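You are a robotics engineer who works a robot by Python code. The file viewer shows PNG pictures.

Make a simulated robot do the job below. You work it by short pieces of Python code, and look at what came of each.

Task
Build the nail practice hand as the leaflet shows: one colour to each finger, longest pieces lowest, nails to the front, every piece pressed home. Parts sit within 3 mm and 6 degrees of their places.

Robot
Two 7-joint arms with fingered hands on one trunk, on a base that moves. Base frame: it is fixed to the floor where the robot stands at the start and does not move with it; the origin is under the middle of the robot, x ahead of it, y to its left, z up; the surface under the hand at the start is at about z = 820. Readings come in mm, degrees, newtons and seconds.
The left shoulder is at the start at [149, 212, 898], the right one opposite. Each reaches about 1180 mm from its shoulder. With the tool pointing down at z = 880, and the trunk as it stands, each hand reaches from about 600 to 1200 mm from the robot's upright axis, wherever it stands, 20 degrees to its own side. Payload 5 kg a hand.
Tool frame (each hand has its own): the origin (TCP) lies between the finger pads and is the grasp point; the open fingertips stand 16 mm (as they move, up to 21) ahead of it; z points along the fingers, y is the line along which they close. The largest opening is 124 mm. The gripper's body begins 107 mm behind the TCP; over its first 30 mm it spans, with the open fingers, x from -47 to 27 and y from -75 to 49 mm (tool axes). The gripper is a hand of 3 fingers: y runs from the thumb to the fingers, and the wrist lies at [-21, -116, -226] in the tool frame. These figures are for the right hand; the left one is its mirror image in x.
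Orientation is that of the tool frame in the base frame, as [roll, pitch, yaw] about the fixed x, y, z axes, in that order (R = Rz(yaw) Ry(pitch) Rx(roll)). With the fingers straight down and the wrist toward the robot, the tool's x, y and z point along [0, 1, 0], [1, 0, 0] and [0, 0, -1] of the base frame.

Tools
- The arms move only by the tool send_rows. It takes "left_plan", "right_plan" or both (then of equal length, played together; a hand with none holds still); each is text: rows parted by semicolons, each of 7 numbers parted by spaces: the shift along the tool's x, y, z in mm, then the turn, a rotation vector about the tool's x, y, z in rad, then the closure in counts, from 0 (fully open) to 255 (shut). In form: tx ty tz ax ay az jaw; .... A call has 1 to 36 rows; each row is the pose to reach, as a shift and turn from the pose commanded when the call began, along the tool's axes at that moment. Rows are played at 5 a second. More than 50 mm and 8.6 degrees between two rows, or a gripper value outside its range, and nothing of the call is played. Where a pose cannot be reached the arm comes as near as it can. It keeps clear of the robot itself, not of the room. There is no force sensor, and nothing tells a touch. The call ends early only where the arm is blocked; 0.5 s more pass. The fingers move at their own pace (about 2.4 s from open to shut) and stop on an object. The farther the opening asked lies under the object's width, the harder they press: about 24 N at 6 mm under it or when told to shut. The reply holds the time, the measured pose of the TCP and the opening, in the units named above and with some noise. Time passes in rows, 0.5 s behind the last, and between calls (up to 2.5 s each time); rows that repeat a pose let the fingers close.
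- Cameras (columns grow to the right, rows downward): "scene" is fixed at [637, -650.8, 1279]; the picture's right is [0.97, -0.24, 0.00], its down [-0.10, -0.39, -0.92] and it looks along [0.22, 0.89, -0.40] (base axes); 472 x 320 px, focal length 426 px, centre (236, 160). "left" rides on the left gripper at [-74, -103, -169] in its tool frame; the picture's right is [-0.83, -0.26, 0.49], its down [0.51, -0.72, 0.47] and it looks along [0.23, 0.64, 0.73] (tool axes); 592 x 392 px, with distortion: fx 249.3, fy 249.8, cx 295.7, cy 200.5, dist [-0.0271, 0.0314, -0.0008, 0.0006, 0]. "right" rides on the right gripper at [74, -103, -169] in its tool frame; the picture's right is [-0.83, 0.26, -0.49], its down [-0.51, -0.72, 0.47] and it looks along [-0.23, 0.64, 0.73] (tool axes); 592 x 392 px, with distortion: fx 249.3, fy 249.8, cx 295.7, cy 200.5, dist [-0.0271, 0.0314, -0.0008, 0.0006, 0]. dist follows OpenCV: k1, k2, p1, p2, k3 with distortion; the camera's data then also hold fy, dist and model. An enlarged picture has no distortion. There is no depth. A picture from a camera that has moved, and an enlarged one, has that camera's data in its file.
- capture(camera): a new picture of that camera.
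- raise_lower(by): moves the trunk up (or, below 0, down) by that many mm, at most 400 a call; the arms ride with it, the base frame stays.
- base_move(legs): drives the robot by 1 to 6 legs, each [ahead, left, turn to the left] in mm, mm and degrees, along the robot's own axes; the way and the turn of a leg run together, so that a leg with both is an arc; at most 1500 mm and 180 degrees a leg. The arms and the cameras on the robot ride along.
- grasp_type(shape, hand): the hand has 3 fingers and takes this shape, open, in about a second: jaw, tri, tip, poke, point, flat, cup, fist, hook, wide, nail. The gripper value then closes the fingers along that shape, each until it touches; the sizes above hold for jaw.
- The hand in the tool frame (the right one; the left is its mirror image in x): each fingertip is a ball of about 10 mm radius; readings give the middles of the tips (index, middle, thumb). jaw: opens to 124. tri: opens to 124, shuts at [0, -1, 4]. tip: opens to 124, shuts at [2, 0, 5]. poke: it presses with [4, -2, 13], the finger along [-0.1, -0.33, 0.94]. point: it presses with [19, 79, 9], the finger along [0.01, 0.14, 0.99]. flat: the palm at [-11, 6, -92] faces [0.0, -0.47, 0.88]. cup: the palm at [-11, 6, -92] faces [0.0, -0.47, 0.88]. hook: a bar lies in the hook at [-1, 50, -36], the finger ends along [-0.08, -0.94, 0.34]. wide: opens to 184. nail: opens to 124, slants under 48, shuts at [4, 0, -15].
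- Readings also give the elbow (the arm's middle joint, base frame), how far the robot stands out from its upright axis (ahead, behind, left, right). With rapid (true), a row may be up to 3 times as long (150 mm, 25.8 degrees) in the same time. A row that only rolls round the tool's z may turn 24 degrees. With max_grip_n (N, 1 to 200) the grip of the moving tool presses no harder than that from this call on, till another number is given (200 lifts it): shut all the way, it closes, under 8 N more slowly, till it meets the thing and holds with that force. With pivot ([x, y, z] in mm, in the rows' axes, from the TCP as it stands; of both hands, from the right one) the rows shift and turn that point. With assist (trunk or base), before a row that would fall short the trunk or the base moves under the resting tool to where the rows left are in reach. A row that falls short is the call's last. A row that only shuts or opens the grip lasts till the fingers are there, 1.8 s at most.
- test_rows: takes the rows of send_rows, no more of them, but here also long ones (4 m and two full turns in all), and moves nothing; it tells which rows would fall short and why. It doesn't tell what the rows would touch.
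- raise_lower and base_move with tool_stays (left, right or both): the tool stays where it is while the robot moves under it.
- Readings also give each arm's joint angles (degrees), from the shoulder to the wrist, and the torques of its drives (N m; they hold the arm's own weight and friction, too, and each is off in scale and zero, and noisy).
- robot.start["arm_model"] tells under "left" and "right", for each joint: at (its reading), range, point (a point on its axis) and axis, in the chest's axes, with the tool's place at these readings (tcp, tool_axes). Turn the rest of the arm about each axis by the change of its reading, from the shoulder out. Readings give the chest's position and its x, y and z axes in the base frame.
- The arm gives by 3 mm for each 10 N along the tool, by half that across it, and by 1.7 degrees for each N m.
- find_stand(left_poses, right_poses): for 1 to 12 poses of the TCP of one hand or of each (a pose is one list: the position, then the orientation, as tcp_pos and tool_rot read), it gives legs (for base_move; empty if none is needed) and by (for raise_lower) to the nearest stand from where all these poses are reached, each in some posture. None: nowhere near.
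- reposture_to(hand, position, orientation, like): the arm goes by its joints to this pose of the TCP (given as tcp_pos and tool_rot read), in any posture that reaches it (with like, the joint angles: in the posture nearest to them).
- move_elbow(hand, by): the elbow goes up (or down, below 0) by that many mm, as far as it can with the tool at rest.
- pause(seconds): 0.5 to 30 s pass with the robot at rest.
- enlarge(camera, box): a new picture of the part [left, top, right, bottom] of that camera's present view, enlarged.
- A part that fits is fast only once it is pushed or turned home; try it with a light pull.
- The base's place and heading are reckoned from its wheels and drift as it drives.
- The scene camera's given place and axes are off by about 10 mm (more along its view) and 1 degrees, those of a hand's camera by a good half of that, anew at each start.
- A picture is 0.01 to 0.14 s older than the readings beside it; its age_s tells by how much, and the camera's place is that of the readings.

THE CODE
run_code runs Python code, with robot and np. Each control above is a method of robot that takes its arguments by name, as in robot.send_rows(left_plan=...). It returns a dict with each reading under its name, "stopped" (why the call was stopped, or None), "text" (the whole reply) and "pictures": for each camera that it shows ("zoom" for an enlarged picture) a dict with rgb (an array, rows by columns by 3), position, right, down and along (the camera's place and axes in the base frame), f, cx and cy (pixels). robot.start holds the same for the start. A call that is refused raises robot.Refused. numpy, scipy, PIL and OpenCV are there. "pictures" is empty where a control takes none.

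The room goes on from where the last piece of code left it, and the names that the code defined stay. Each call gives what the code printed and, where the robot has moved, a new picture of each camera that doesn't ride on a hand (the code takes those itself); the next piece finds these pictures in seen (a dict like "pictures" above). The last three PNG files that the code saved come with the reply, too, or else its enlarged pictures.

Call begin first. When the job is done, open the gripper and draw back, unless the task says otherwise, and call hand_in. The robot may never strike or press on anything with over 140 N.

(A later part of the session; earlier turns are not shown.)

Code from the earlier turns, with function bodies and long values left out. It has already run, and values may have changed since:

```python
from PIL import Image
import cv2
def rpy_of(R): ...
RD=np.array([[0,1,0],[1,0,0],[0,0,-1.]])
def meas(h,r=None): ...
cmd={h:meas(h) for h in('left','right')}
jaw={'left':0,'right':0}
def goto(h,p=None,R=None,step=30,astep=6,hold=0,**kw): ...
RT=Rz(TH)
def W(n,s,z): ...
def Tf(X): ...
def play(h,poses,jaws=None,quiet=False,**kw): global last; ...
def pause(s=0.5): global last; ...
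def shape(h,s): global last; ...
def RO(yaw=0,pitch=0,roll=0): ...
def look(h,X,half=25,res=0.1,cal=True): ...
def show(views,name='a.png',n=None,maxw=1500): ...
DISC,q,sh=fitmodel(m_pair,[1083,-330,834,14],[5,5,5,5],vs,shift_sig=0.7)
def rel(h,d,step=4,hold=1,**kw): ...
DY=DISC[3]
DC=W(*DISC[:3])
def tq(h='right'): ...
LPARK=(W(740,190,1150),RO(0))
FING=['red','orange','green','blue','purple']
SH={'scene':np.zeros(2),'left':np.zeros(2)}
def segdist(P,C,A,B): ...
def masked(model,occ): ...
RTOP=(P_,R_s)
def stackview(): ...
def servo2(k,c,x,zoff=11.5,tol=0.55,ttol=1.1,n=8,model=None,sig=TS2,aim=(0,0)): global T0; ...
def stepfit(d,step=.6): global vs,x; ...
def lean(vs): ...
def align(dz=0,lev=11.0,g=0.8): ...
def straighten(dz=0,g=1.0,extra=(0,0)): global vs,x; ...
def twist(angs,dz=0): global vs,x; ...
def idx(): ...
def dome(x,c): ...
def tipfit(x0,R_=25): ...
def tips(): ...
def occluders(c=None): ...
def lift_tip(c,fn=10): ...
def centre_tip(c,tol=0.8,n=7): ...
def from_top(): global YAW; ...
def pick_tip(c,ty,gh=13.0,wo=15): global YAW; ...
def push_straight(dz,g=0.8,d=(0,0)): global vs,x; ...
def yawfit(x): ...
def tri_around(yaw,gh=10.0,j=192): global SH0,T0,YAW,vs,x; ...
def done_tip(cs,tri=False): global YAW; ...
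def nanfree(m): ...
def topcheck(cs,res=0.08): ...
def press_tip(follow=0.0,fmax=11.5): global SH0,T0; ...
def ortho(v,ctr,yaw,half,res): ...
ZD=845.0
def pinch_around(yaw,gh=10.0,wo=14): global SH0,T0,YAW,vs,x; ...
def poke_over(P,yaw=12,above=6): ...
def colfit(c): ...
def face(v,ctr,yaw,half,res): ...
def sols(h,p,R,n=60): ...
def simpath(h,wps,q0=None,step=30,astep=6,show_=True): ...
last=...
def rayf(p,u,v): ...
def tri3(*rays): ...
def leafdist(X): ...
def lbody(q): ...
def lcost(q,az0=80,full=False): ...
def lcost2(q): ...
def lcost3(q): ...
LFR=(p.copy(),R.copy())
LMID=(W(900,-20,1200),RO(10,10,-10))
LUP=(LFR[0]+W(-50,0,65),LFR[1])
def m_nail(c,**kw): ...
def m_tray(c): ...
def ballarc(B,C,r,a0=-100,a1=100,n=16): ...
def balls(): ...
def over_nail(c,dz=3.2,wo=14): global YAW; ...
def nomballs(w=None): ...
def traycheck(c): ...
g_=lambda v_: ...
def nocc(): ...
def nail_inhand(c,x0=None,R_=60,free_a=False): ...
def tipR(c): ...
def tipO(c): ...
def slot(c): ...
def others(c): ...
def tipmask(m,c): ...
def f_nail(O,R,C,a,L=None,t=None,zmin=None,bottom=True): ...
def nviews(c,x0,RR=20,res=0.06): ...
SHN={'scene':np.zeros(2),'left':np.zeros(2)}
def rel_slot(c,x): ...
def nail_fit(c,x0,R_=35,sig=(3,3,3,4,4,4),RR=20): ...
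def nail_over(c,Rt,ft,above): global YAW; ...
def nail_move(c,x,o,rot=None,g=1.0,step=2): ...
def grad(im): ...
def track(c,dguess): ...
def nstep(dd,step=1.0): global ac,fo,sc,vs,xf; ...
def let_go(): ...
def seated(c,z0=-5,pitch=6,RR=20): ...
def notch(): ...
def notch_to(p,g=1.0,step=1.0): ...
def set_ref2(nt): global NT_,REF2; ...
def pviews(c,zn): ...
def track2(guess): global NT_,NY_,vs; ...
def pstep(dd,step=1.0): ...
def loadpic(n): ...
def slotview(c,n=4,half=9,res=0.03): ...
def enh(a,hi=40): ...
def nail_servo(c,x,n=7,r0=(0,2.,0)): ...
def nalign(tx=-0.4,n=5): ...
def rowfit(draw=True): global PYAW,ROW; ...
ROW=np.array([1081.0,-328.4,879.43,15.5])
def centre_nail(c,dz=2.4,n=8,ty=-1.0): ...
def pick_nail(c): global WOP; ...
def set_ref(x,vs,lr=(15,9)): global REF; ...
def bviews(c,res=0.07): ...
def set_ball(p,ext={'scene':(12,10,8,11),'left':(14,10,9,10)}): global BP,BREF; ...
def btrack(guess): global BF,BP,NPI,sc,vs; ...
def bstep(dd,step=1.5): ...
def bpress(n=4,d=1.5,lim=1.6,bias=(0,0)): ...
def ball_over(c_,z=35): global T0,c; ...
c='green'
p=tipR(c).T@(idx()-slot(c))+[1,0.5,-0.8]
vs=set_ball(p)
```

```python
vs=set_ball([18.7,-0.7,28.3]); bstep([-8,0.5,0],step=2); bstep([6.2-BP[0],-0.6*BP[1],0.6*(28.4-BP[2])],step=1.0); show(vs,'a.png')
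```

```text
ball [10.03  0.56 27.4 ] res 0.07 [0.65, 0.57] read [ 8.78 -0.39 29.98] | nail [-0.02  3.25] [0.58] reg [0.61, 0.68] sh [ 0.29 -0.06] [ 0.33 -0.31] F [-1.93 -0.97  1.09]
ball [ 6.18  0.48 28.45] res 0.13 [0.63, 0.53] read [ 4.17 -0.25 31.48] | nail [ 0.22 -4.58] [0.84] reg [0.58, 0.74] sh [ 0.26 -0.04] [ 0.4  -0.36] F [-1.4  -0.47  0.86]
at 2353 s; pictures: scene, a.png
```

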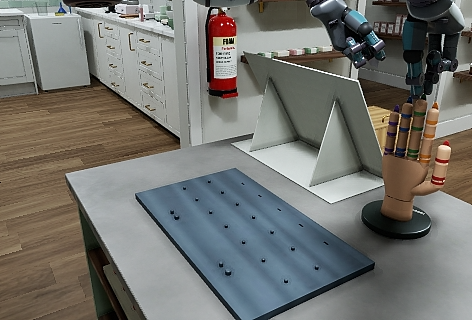

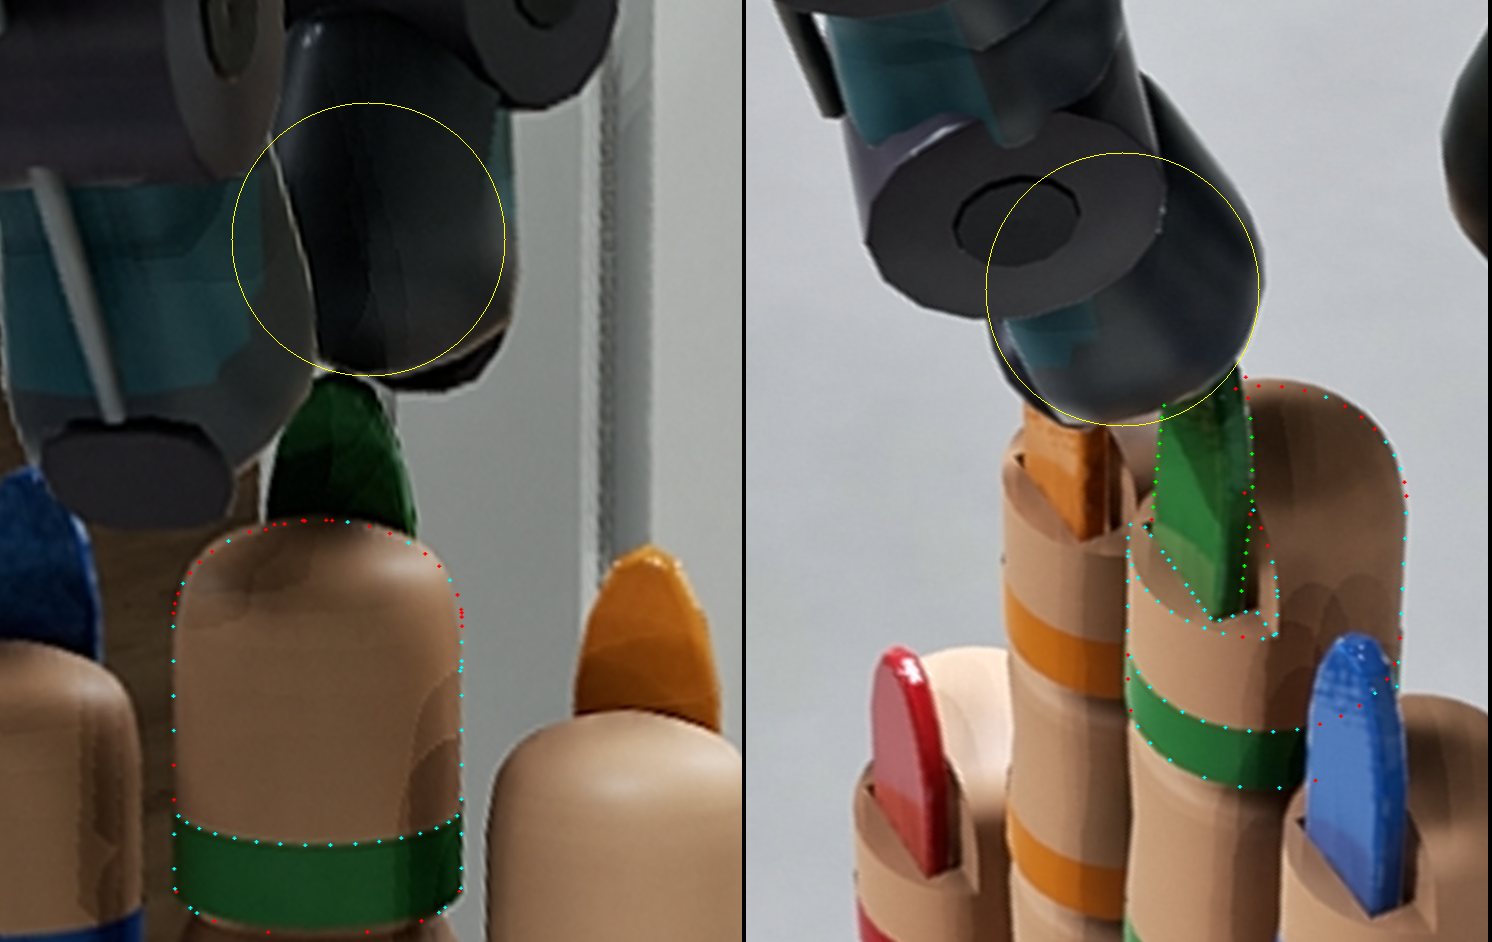

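```python
vs=set_ball(BP+[-0.2,-0.5,0.2]); bstep([-0.5,0,4.0],step=1.2); bstep([0.3-BP[0]+0.8,-0.6*BP[1],0],step=1.5)
for i in range(3):
    e=np.array([0.2-BP[0],-BP[1],0])
    if np.abs(e).max()<0.7: break
    bstep(0.7*e)
show(vs,'a.png'); vs=set_ball(BP); T0=tq(); bstep([0,0,29.8-BP[2]],step=1.0)
tot=bpress(4,1.5); show(vs,'b.png')
```

```text
ball [ 5.36  0.77 31.89] res 0.05 [0.76, 0.77] read [ 4.6   1.59 33.38] | nail [ 0.16 -3.86] [0.81] reg [0.58, 0.72] sh [ 0.29 -0.06] [ 0.41 -0.26] F [-2.32 -1.19  1.18]
ball [ 0.72  0.3  32.79] res 0.08 [0.74, 0.62] read [ 0.61  0.64 34.98] | nail [ 0.12 -3.14] [0.84] reg [0.58, 0.72] sh [ 0.3  -0.06] [ 0.38 -0.28] F [-2.4  -1.28  1.6 ]
ball [ 1.73 -0.09 29.68] res 0.02 [0.77, 0.78] read [ 1.51  0.56 31.51] | nail [ 0.13 -2.69] [0.96] reg [0.55, 0.71] sh [-0.03  0.02] [ 0.8  -0.27] F [3.11 1.57 0.38]
ball [ 1.67 -0.16 29.44] res 0.16 [0.62, 0.72] read [ 0.37  0.66 30.56] | nail [ 0.15 -2.81] [0.84] reg [0.65, 0.69] sh [0.1  0.12] [ 0.93 -0.52] F [3.45 1.59 1.69]
ball [ 1.55 -0.3  29.54] res 0.06 [0.76, 0.62] read [ 2.27 -1.51 28.4 ] | nail [ 0.21 -2.45] [0.96] reg [0.62, 0.73] sh [ 0.14 -0.01] [ 0.56 -0.24] F [1.94 0.55 2.98]
ball [ 1.7  -0.33 29.23] res 0.01 [0.69, 0.71] read [ 1.03  0.49 30.7 ] | nail [ 0.14 -2.54] [0.96] reg [0.64, 0.74] sh [0.21 0.08] [1.11 0.05] F [3.35 1.11 4.17]
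ball [ 1.12 -0.06 29.19] res 0.07 [0.76, 0.57] read [ 1.28  1.82 29.48] | nail [ 0.05 -2.79] [0.9] reg [0.62, 0.78] sh [ 0.01 -0.  ] [1.16 0.22] F [2.87 0.53 8.52]
at 2364 s; pictures: scene, a.png, b.png
```

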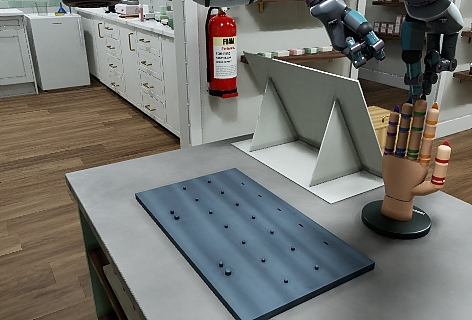

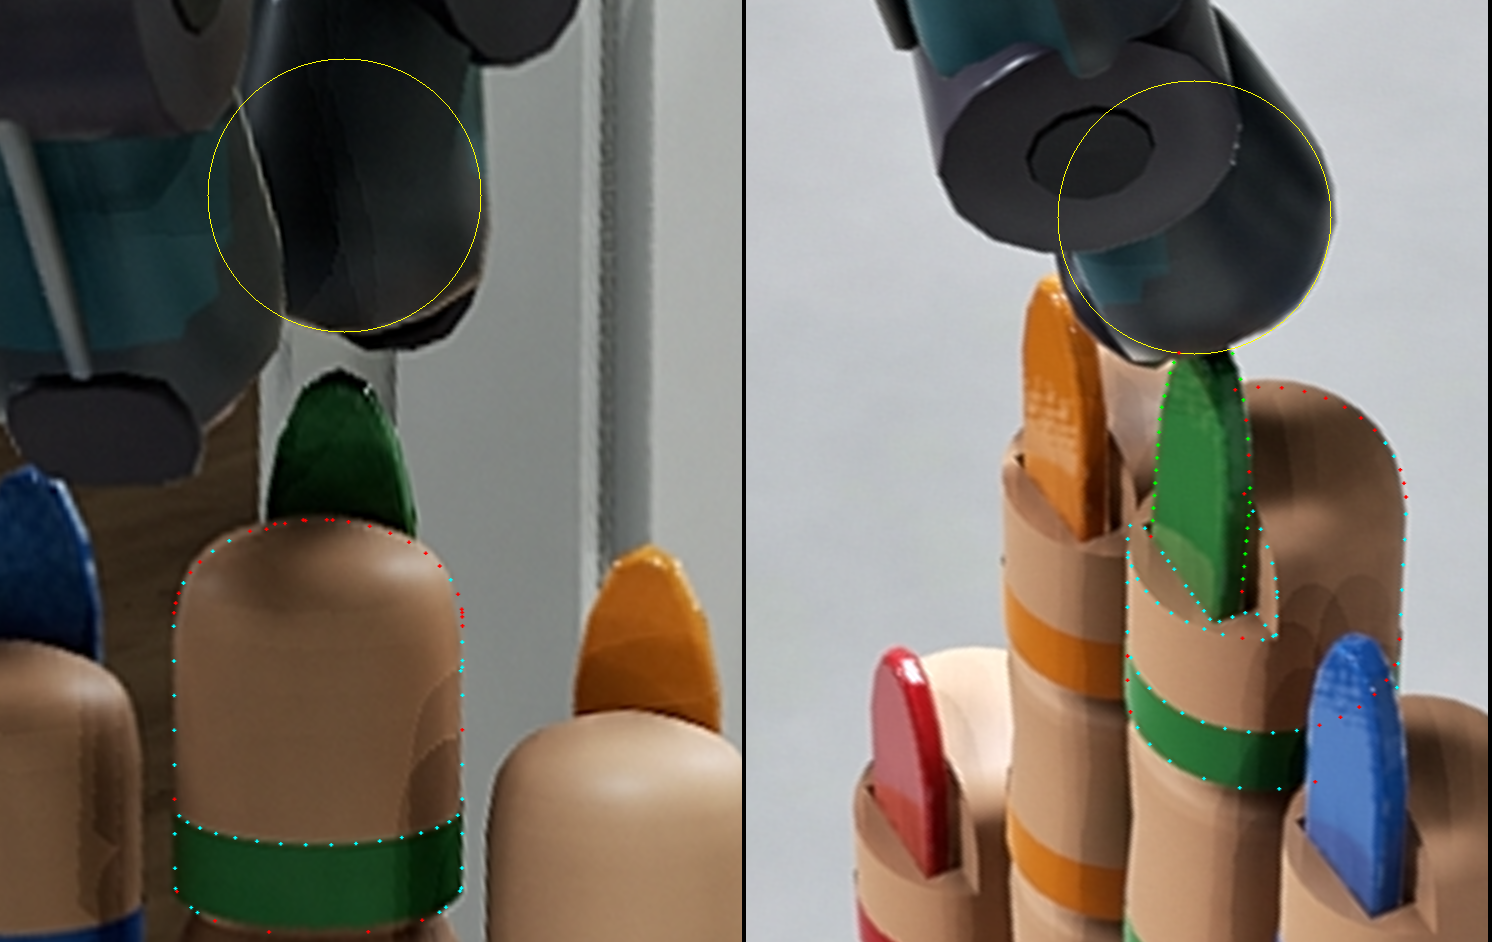

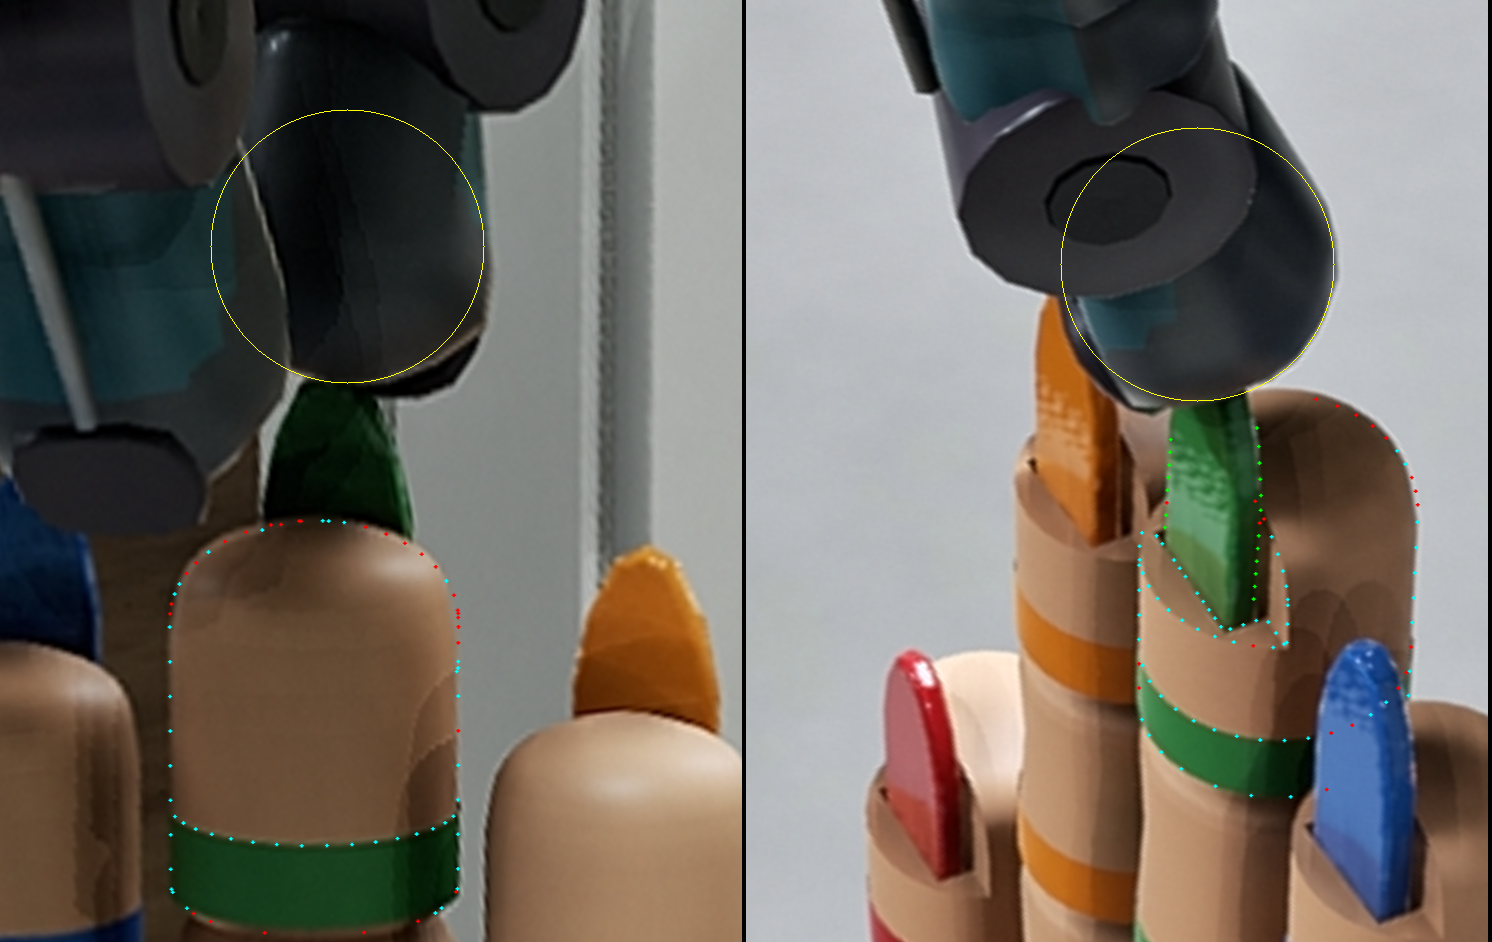

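```python
tot=bpress(3,1.4,lim=1.2); show(vs,'b.png')
rel('right',(0,0,13),step=1.5,quiet=True); rel('right',(0,0,30),step=6,quiet=True); pause(.5)
y,top,vs=seated(c,z0=-5,pitch=0); print(SHN); show(vs,'a.png')
```

```text
ball [ 1.67  0.07 28.89] res 0.14 [0.67, 0.75] read [ 0.77  0.42 28.98] | nail [ 0.08 -2.29] [0.82] reg [0.62, 0.75] sh [ 0.02 -0.11] [1.01 0.41] F [-0.16 -0.69 10.42]
ball [ 1.46 -0.17 28.89] res 0.08 [0.68, 0.76] read [ 0.47 -0.11 28.92] | nail [ 0.08 -2.4 ] [1.0] reg [0.59, 0.75] sh [0.09 0.01] [1.01 0.41] F [ 2.74  0.96 10.92]
ball [ 1.42 -0.44 28.62] res 0.04 [0.71, 0.65] read [ 1.03 -0.45 26.78] | nail [ 0.07 -1.71] [0.75] reg [0.59, 0.71] sh [ 0.09 -0.04] [0.85 0.4 ] F [ 3.4   1.07 13.61]
green at mouth [0.01 0.05] depth 5.1903844727034665 rot [0.11 0.05 1.33] top [ 0.03  0.01 20.81] q [0.55, 0.69] [1.0, 0.94]
{'scene': array([ 0.25, -0.08]), 'left': array([0., 0.]), 'l': array([-0.76,  0.76])}
at 2372 s; pictures: scene, b.png, a.png
```

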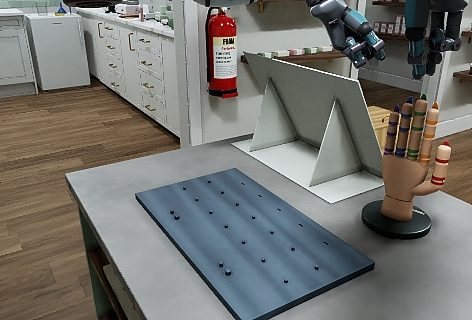

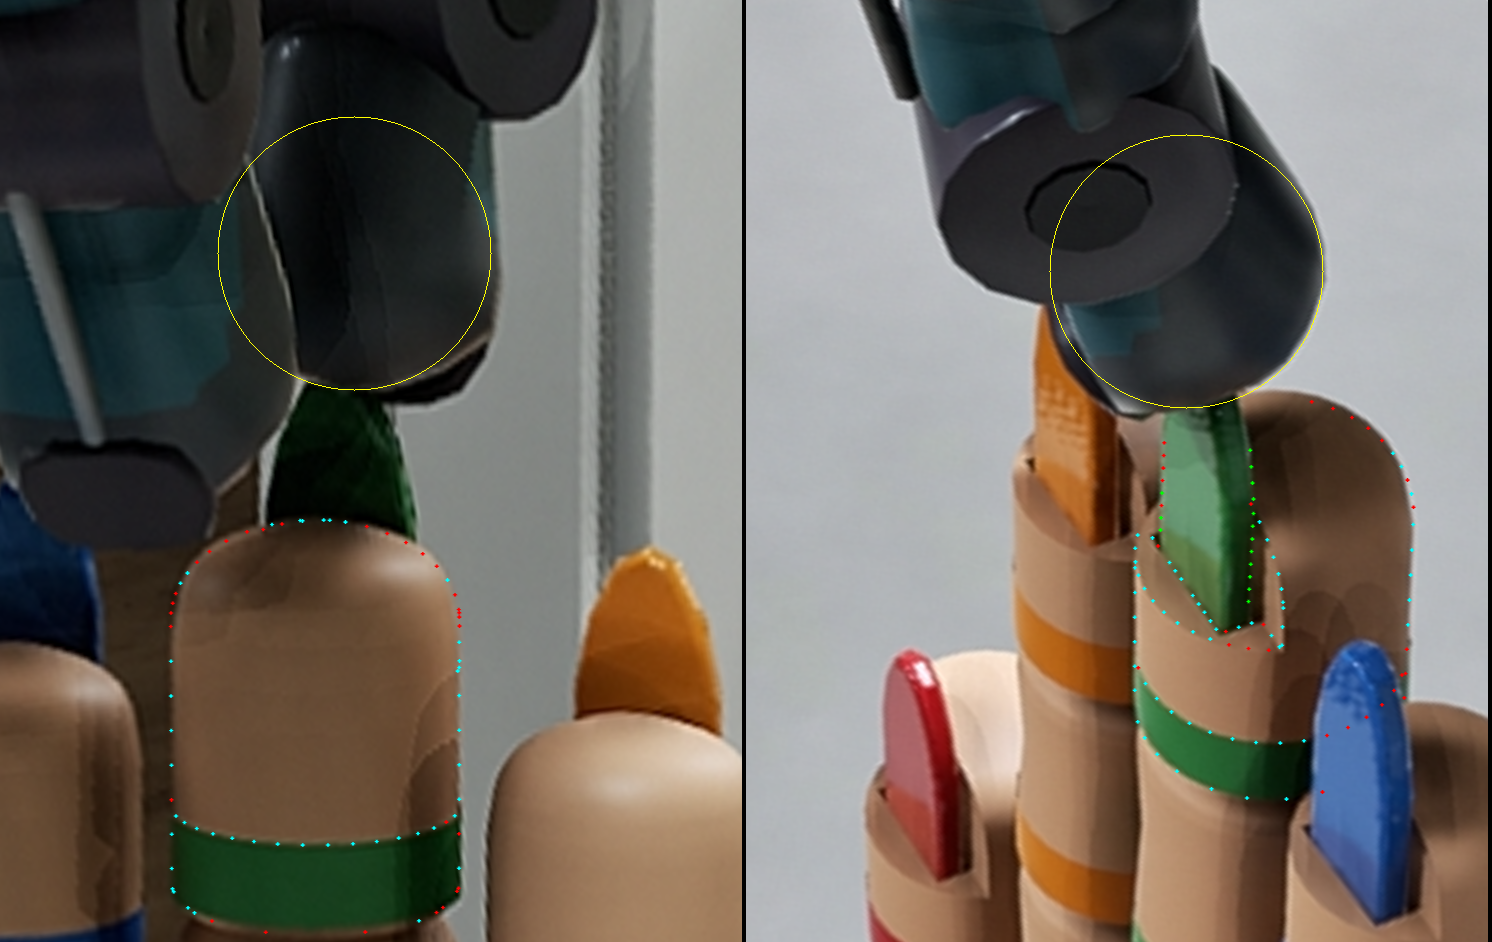

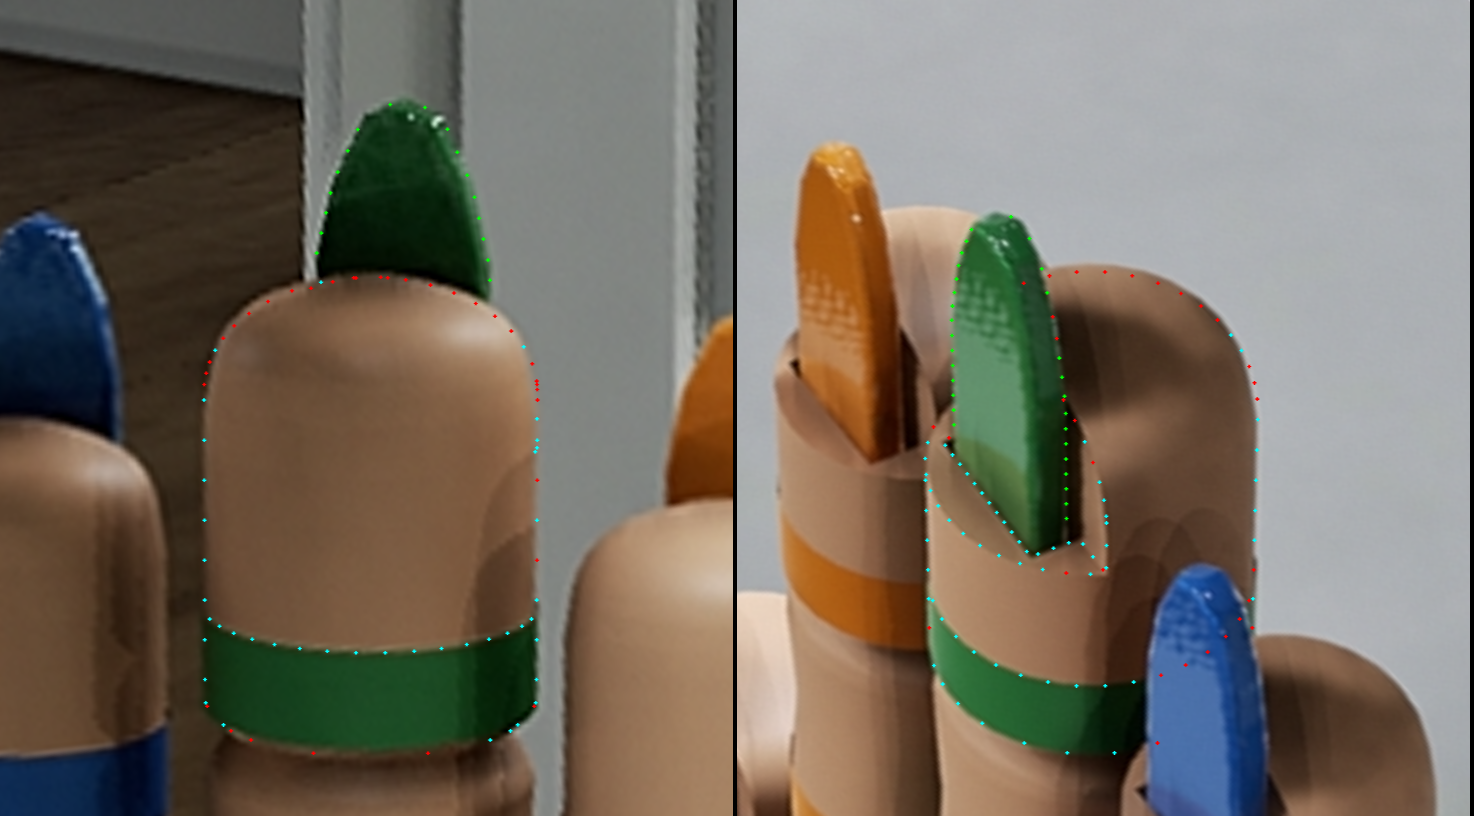

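```python
rel('right',(0,0,20),step=10,quiet=True); print(Tf(meas('right')[0]))
goto('right',W(1100,-460,1160),RO(-10),step=20,astep=4,quiet=True)
goto('right',RTOP[0]+W(-12,50,50),RTOP[1],step=20,astep=4,hold=1,quiet=True); pause(.5)
vs=topcheck(FING); show(vs,'a.png',n=3)
print(DC, DY, DISC, ZD)
v=look('right',W(1085,-328,845),75,0.15)
im=ortho(v,W(*ROW[:2],ZD if np.isscalar(ZD) else 840),topcheck.row[2],(75,75),0.125); 
for k in range(0,1200,60): cv2.line(im,(0,k),(1199,k),(255,255,0),1)
Image.fromarray(im).save('b.png')
for c_ in FING:
    y,top,vs=seated(c_,z0=-5,pitch=0)
SH['scene']=np.array([0.2,0])
for c_ in FING:
    o=colfit(c_); print(c_,o,np.diff(o))
```

```text
[1071.81 -342.75 1149.  ]
red yaw 16.18 off [ 0.15 -0.09] [0.78]
orange yaw 16.95 off [ 0.3  -0.17] [0.82]
green yaw 14.62 off [0.32 0.02] [0.83]
blue yaw 16.19 off [0.49 0.07] [0.76]
purple yaw 12.98 off [0.46 0.27] [0.86]
row yaw 15.254369049460472 origin 1081.3895201766918 -328.32536771627053 tips rel. to row [ 0.92  1.69 -0.63  0.94 -2.27]
[1129.77   -5.21  834.68] 15.803079553238797 [1080.62 -329.64  834.68   15.8 ] 845.0
red at mouth [ 0.66 -0.57] depth 5.610265272696945 rot [-2.97  0.72 -8.09] top [ 0.99  0.47 20.36] q [0.64, 0.81] [0.92, 0.88]
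orange at mouth [-0.05  0.06] depth 5.1606141863559465 rot [0.39 0.19 0.96] top [ 0.02 -0.08 20.84] q [0.61, 0.78] [0.82, 0.88]
green at mouth [-0.09 -0.1 ] depth 5.106649971407321 rot [-0.58  0.27  0.95] top [ 0.01  0.11 20.89] q [0.55, 0.72] [0.94, 1.0]
blue at mouth [ 0.23 -0.  ] depth 4.568804239325599 rot [-0.02 -0.55  1.55] top [ 0.03  0.   21.43] q [0.78, 0.76] [0.86, 0.85]
purple at mouth [ 0.22 -0.02] depth 4.772764150916174 rot [ 0.27 -0.41  0.36] top [ 0.07 -0.12 21.23] q [0.65, 0.73] [0.91, 0.79]
red [-0.1  -0.04 -0.06] [ 0.06 -0.02]
orange [ 0.04  0.05  0.08 -0.09] [ 0.01  0.03 -0.16]
green [ 0.03  0.09  0.   -0.12] [ 0.06 -0.08 -0.12]
blue [ 0.01  0.04  0.06 -0.15] [ 0.03  0.02 -0.21]
purple [-0.01  0.03 -0.05 -0.25] [ 0.04 -0.08 -0.19]
at 2377 s; pictures: scene, a.png, b.png
```

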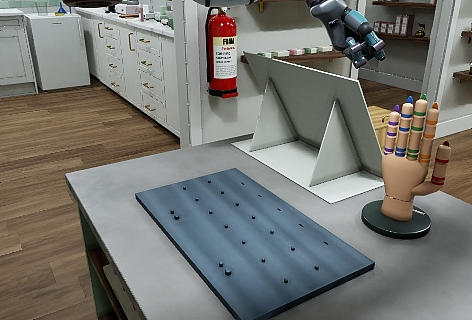

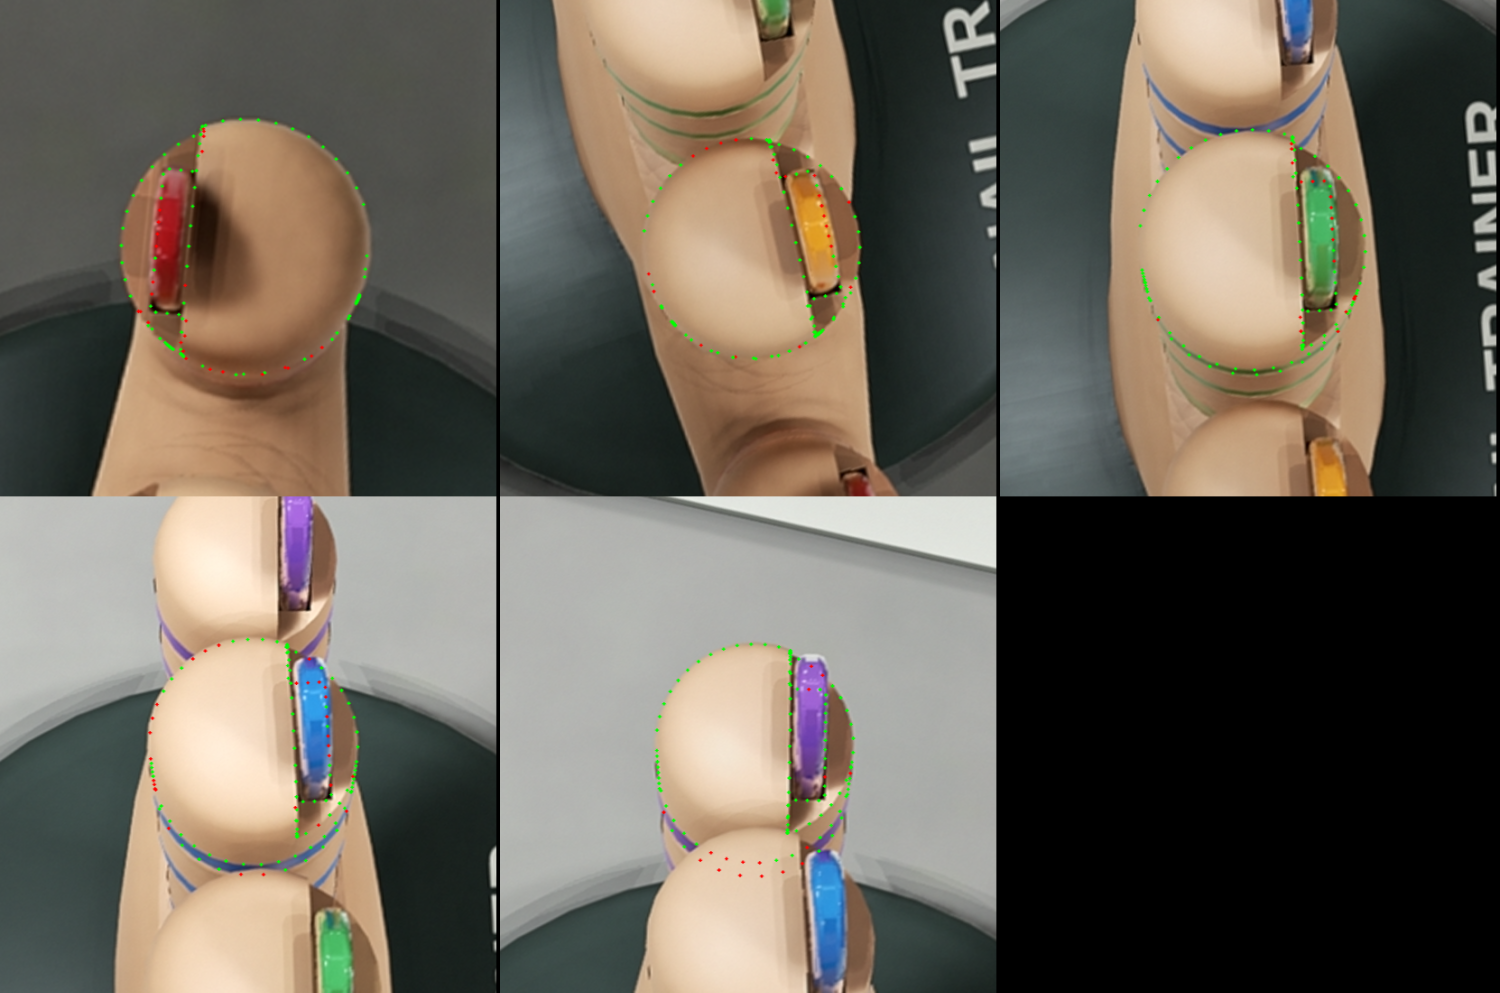

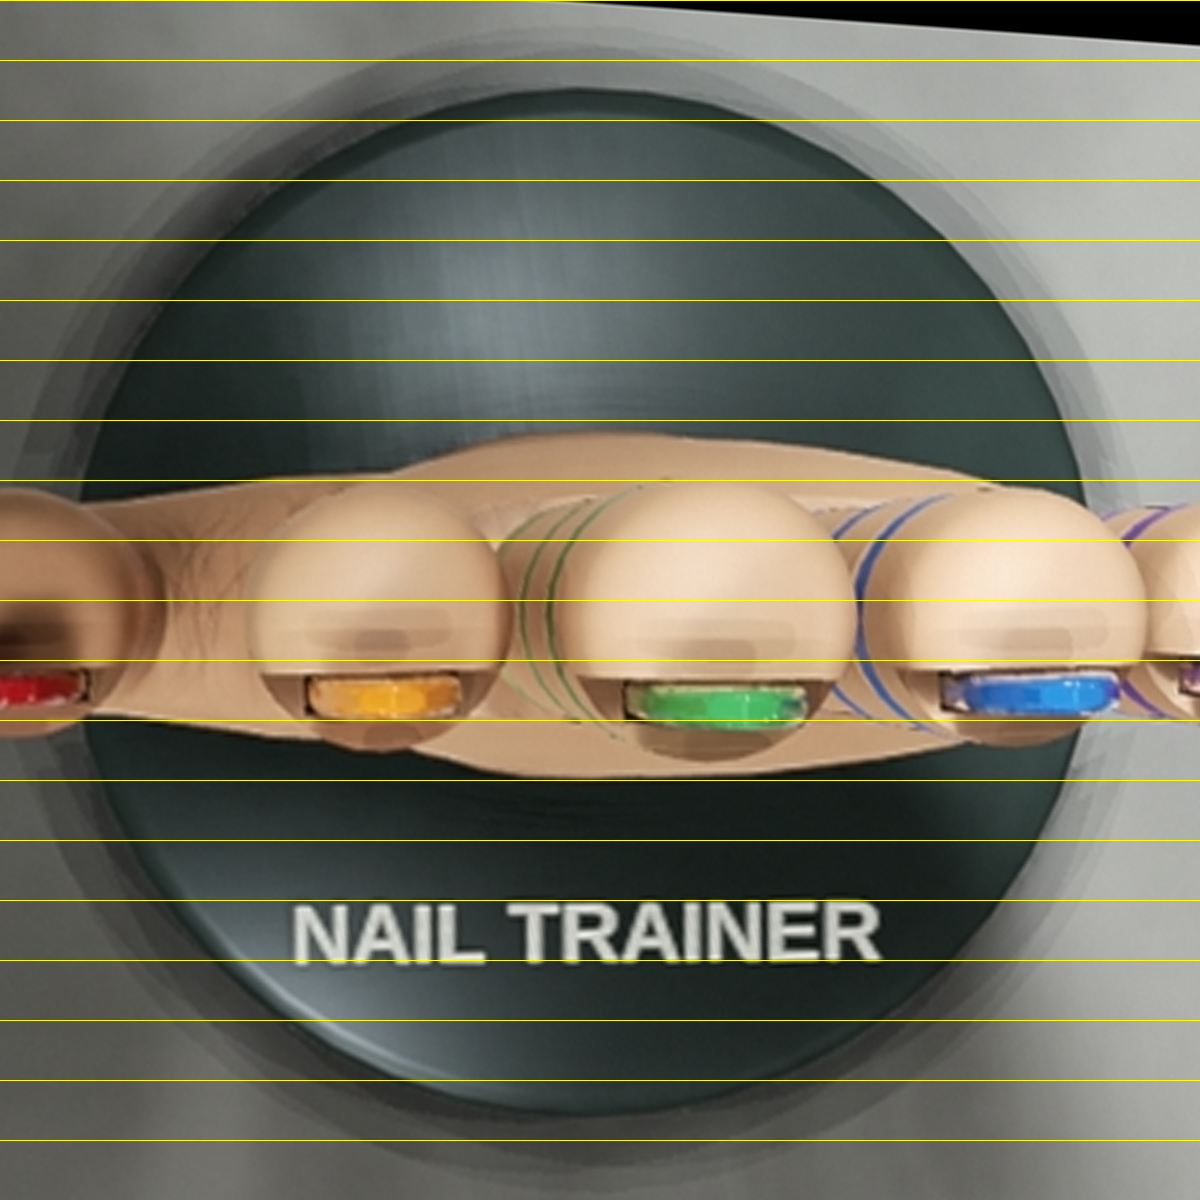

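```python
ims=[]
for c_ in ['red','blue','purple']:
    SHN['scene']=np.array([0.2,0.])
    y,top,vs=seated(c_,z0=-5,pitch=0); ims.append(vs)
show(ims[0],'a.png'); show(ims[1],'b.png'); show(ims[2],'c.png')
```

```text
red at mouth [-0.03 -0.23] depth 5.0661022075743505 rot [-1.65  0.53  0.18] top [ 0.17  0.37 20.92] q [0.65, 0.79] [0.92, 0.88]
blue at mouth [ 0.24 -0.01] depth 4.5874450172109125 rot [-0.09 -0.55  1.54] top [ 0.04  0.02 21.41] q [0.78, 0.77] [0.86, 0.85]
purple at mouth [ 0.17 -0.12] depth 4.802852773423741 rot [-0.1  -0.24  0.33] top [ 0.08 -0.09 21.2 ] q [0.62, 0.79] [0.86, 0.88]
at 2377 s; pictures: a.png, b.png, c.png
```

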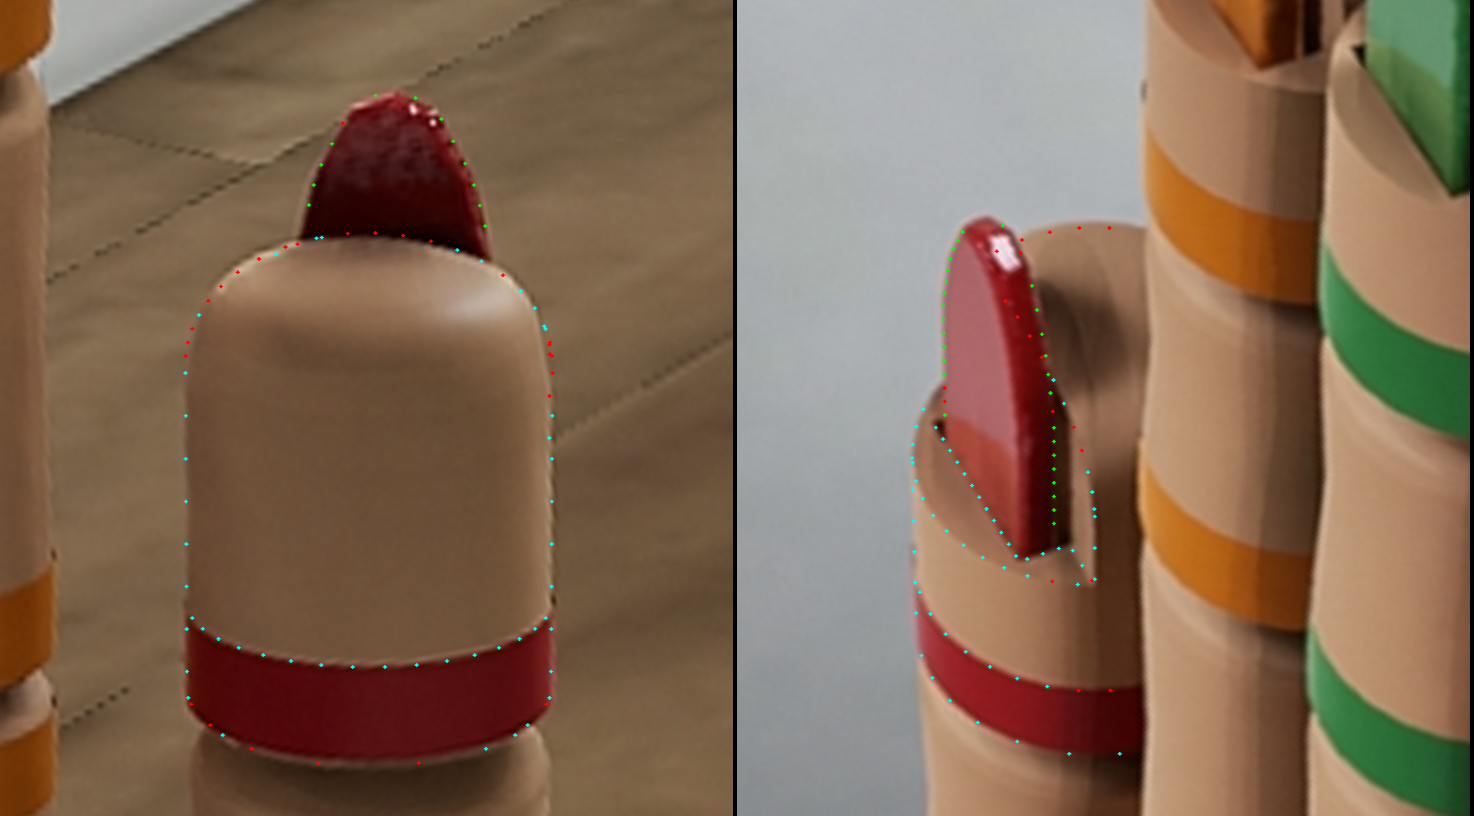

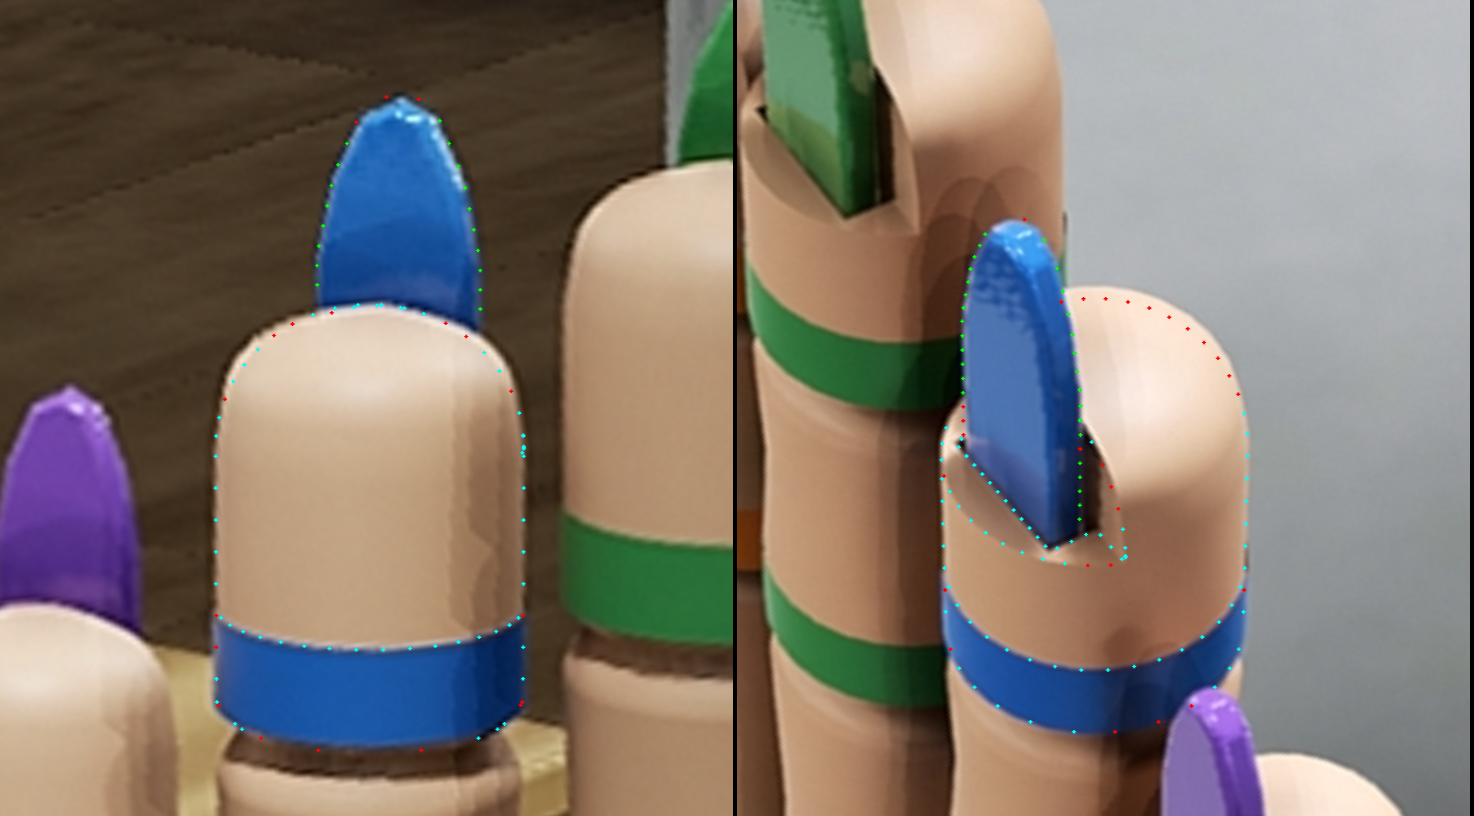

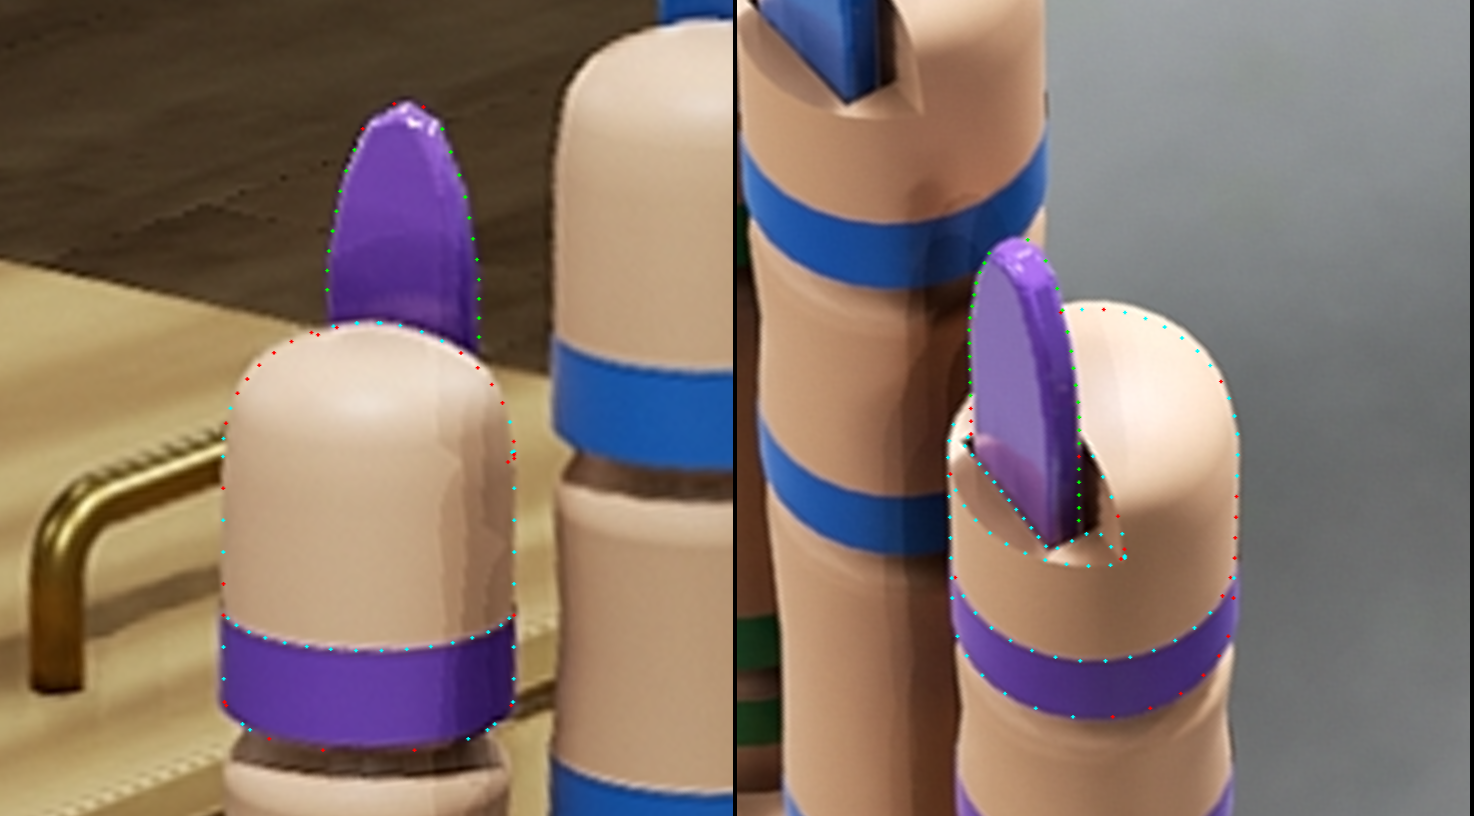

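```python
print([ (Tf(p_[0]), rpy_of(RT.T@p_[1]@RD)) for p_ in (LFR,LUP,LMID,LPARK)])
print(Tf(cmd['left'][0]), jaw)
goto('right',W(1100,-460,1160),RO(-10),step=20,astep=4,quiet=True)
goto('right',W(930,-440,1160),RO(0),step=25,astep=4,quiet=True)
goto('right',W(820,-400,1140),RO(0),step=25,astep=4,quiet=True)
print(Tf(meas('right')[0]))
```

```text
[(array([1135.49, -177.31, 1110.44]), array([-44.99,  47.13,  31.59])), (array([1085.49, -177.31, 1175.44]), array([-44.99,  47.13,  31.59])), (array([ 900.,  -20., 1200.]), array([-10.,  10.,  10.])), (array([ 740.,  190., 1150.]), array([0., 0., 0.]))]
[1135.49 -177.31 1110.44] {'left': 0, 'right': 226}
[ 819.43 -400.99 1142.5 ]
at 2383 s; pictures: scene
```

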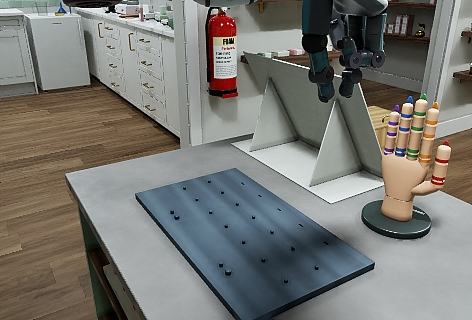

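```python
goto('left',LUP[0],LUP[1],step=12,astep=3,quiet=True)
goto('left',LMID[0],LMID[1],step=20,astep=3,quiet=True)
goto('left',W(860,0,1120),RO(-5,-10,0),step=20,astep=3,quiet=True)
goto('left',LPARK[0],LPARK[1],step=25,astep=3,hold=1,quiet=True); pause(.5)
print(Tf(meas('left')[0]))
shape('left','jaw'); shape('right','jaw'); pause(1.0)
print(last['left_grip_width'],last['right_grip_width'],Tf(meas('right')[0]))
show([look('scene',W(1083,-338,955),(95,140),0.25),look('left',W(1083,-338,955),(95,140),0.25)],'a.png')
p=robot.capture(camera='right')['pictures']['right']; q_=robot.capture(camera='left')['pictures']['left']; show([q_['rgb'],p['rgb']],'b.png')
```

```text
[ 737.17  188.2  1147.5 ]
120.7 116.7 [ 820.71 -400.22 1141.5 ]
at 2400 s; pictures: scene, a.png, b.png
```

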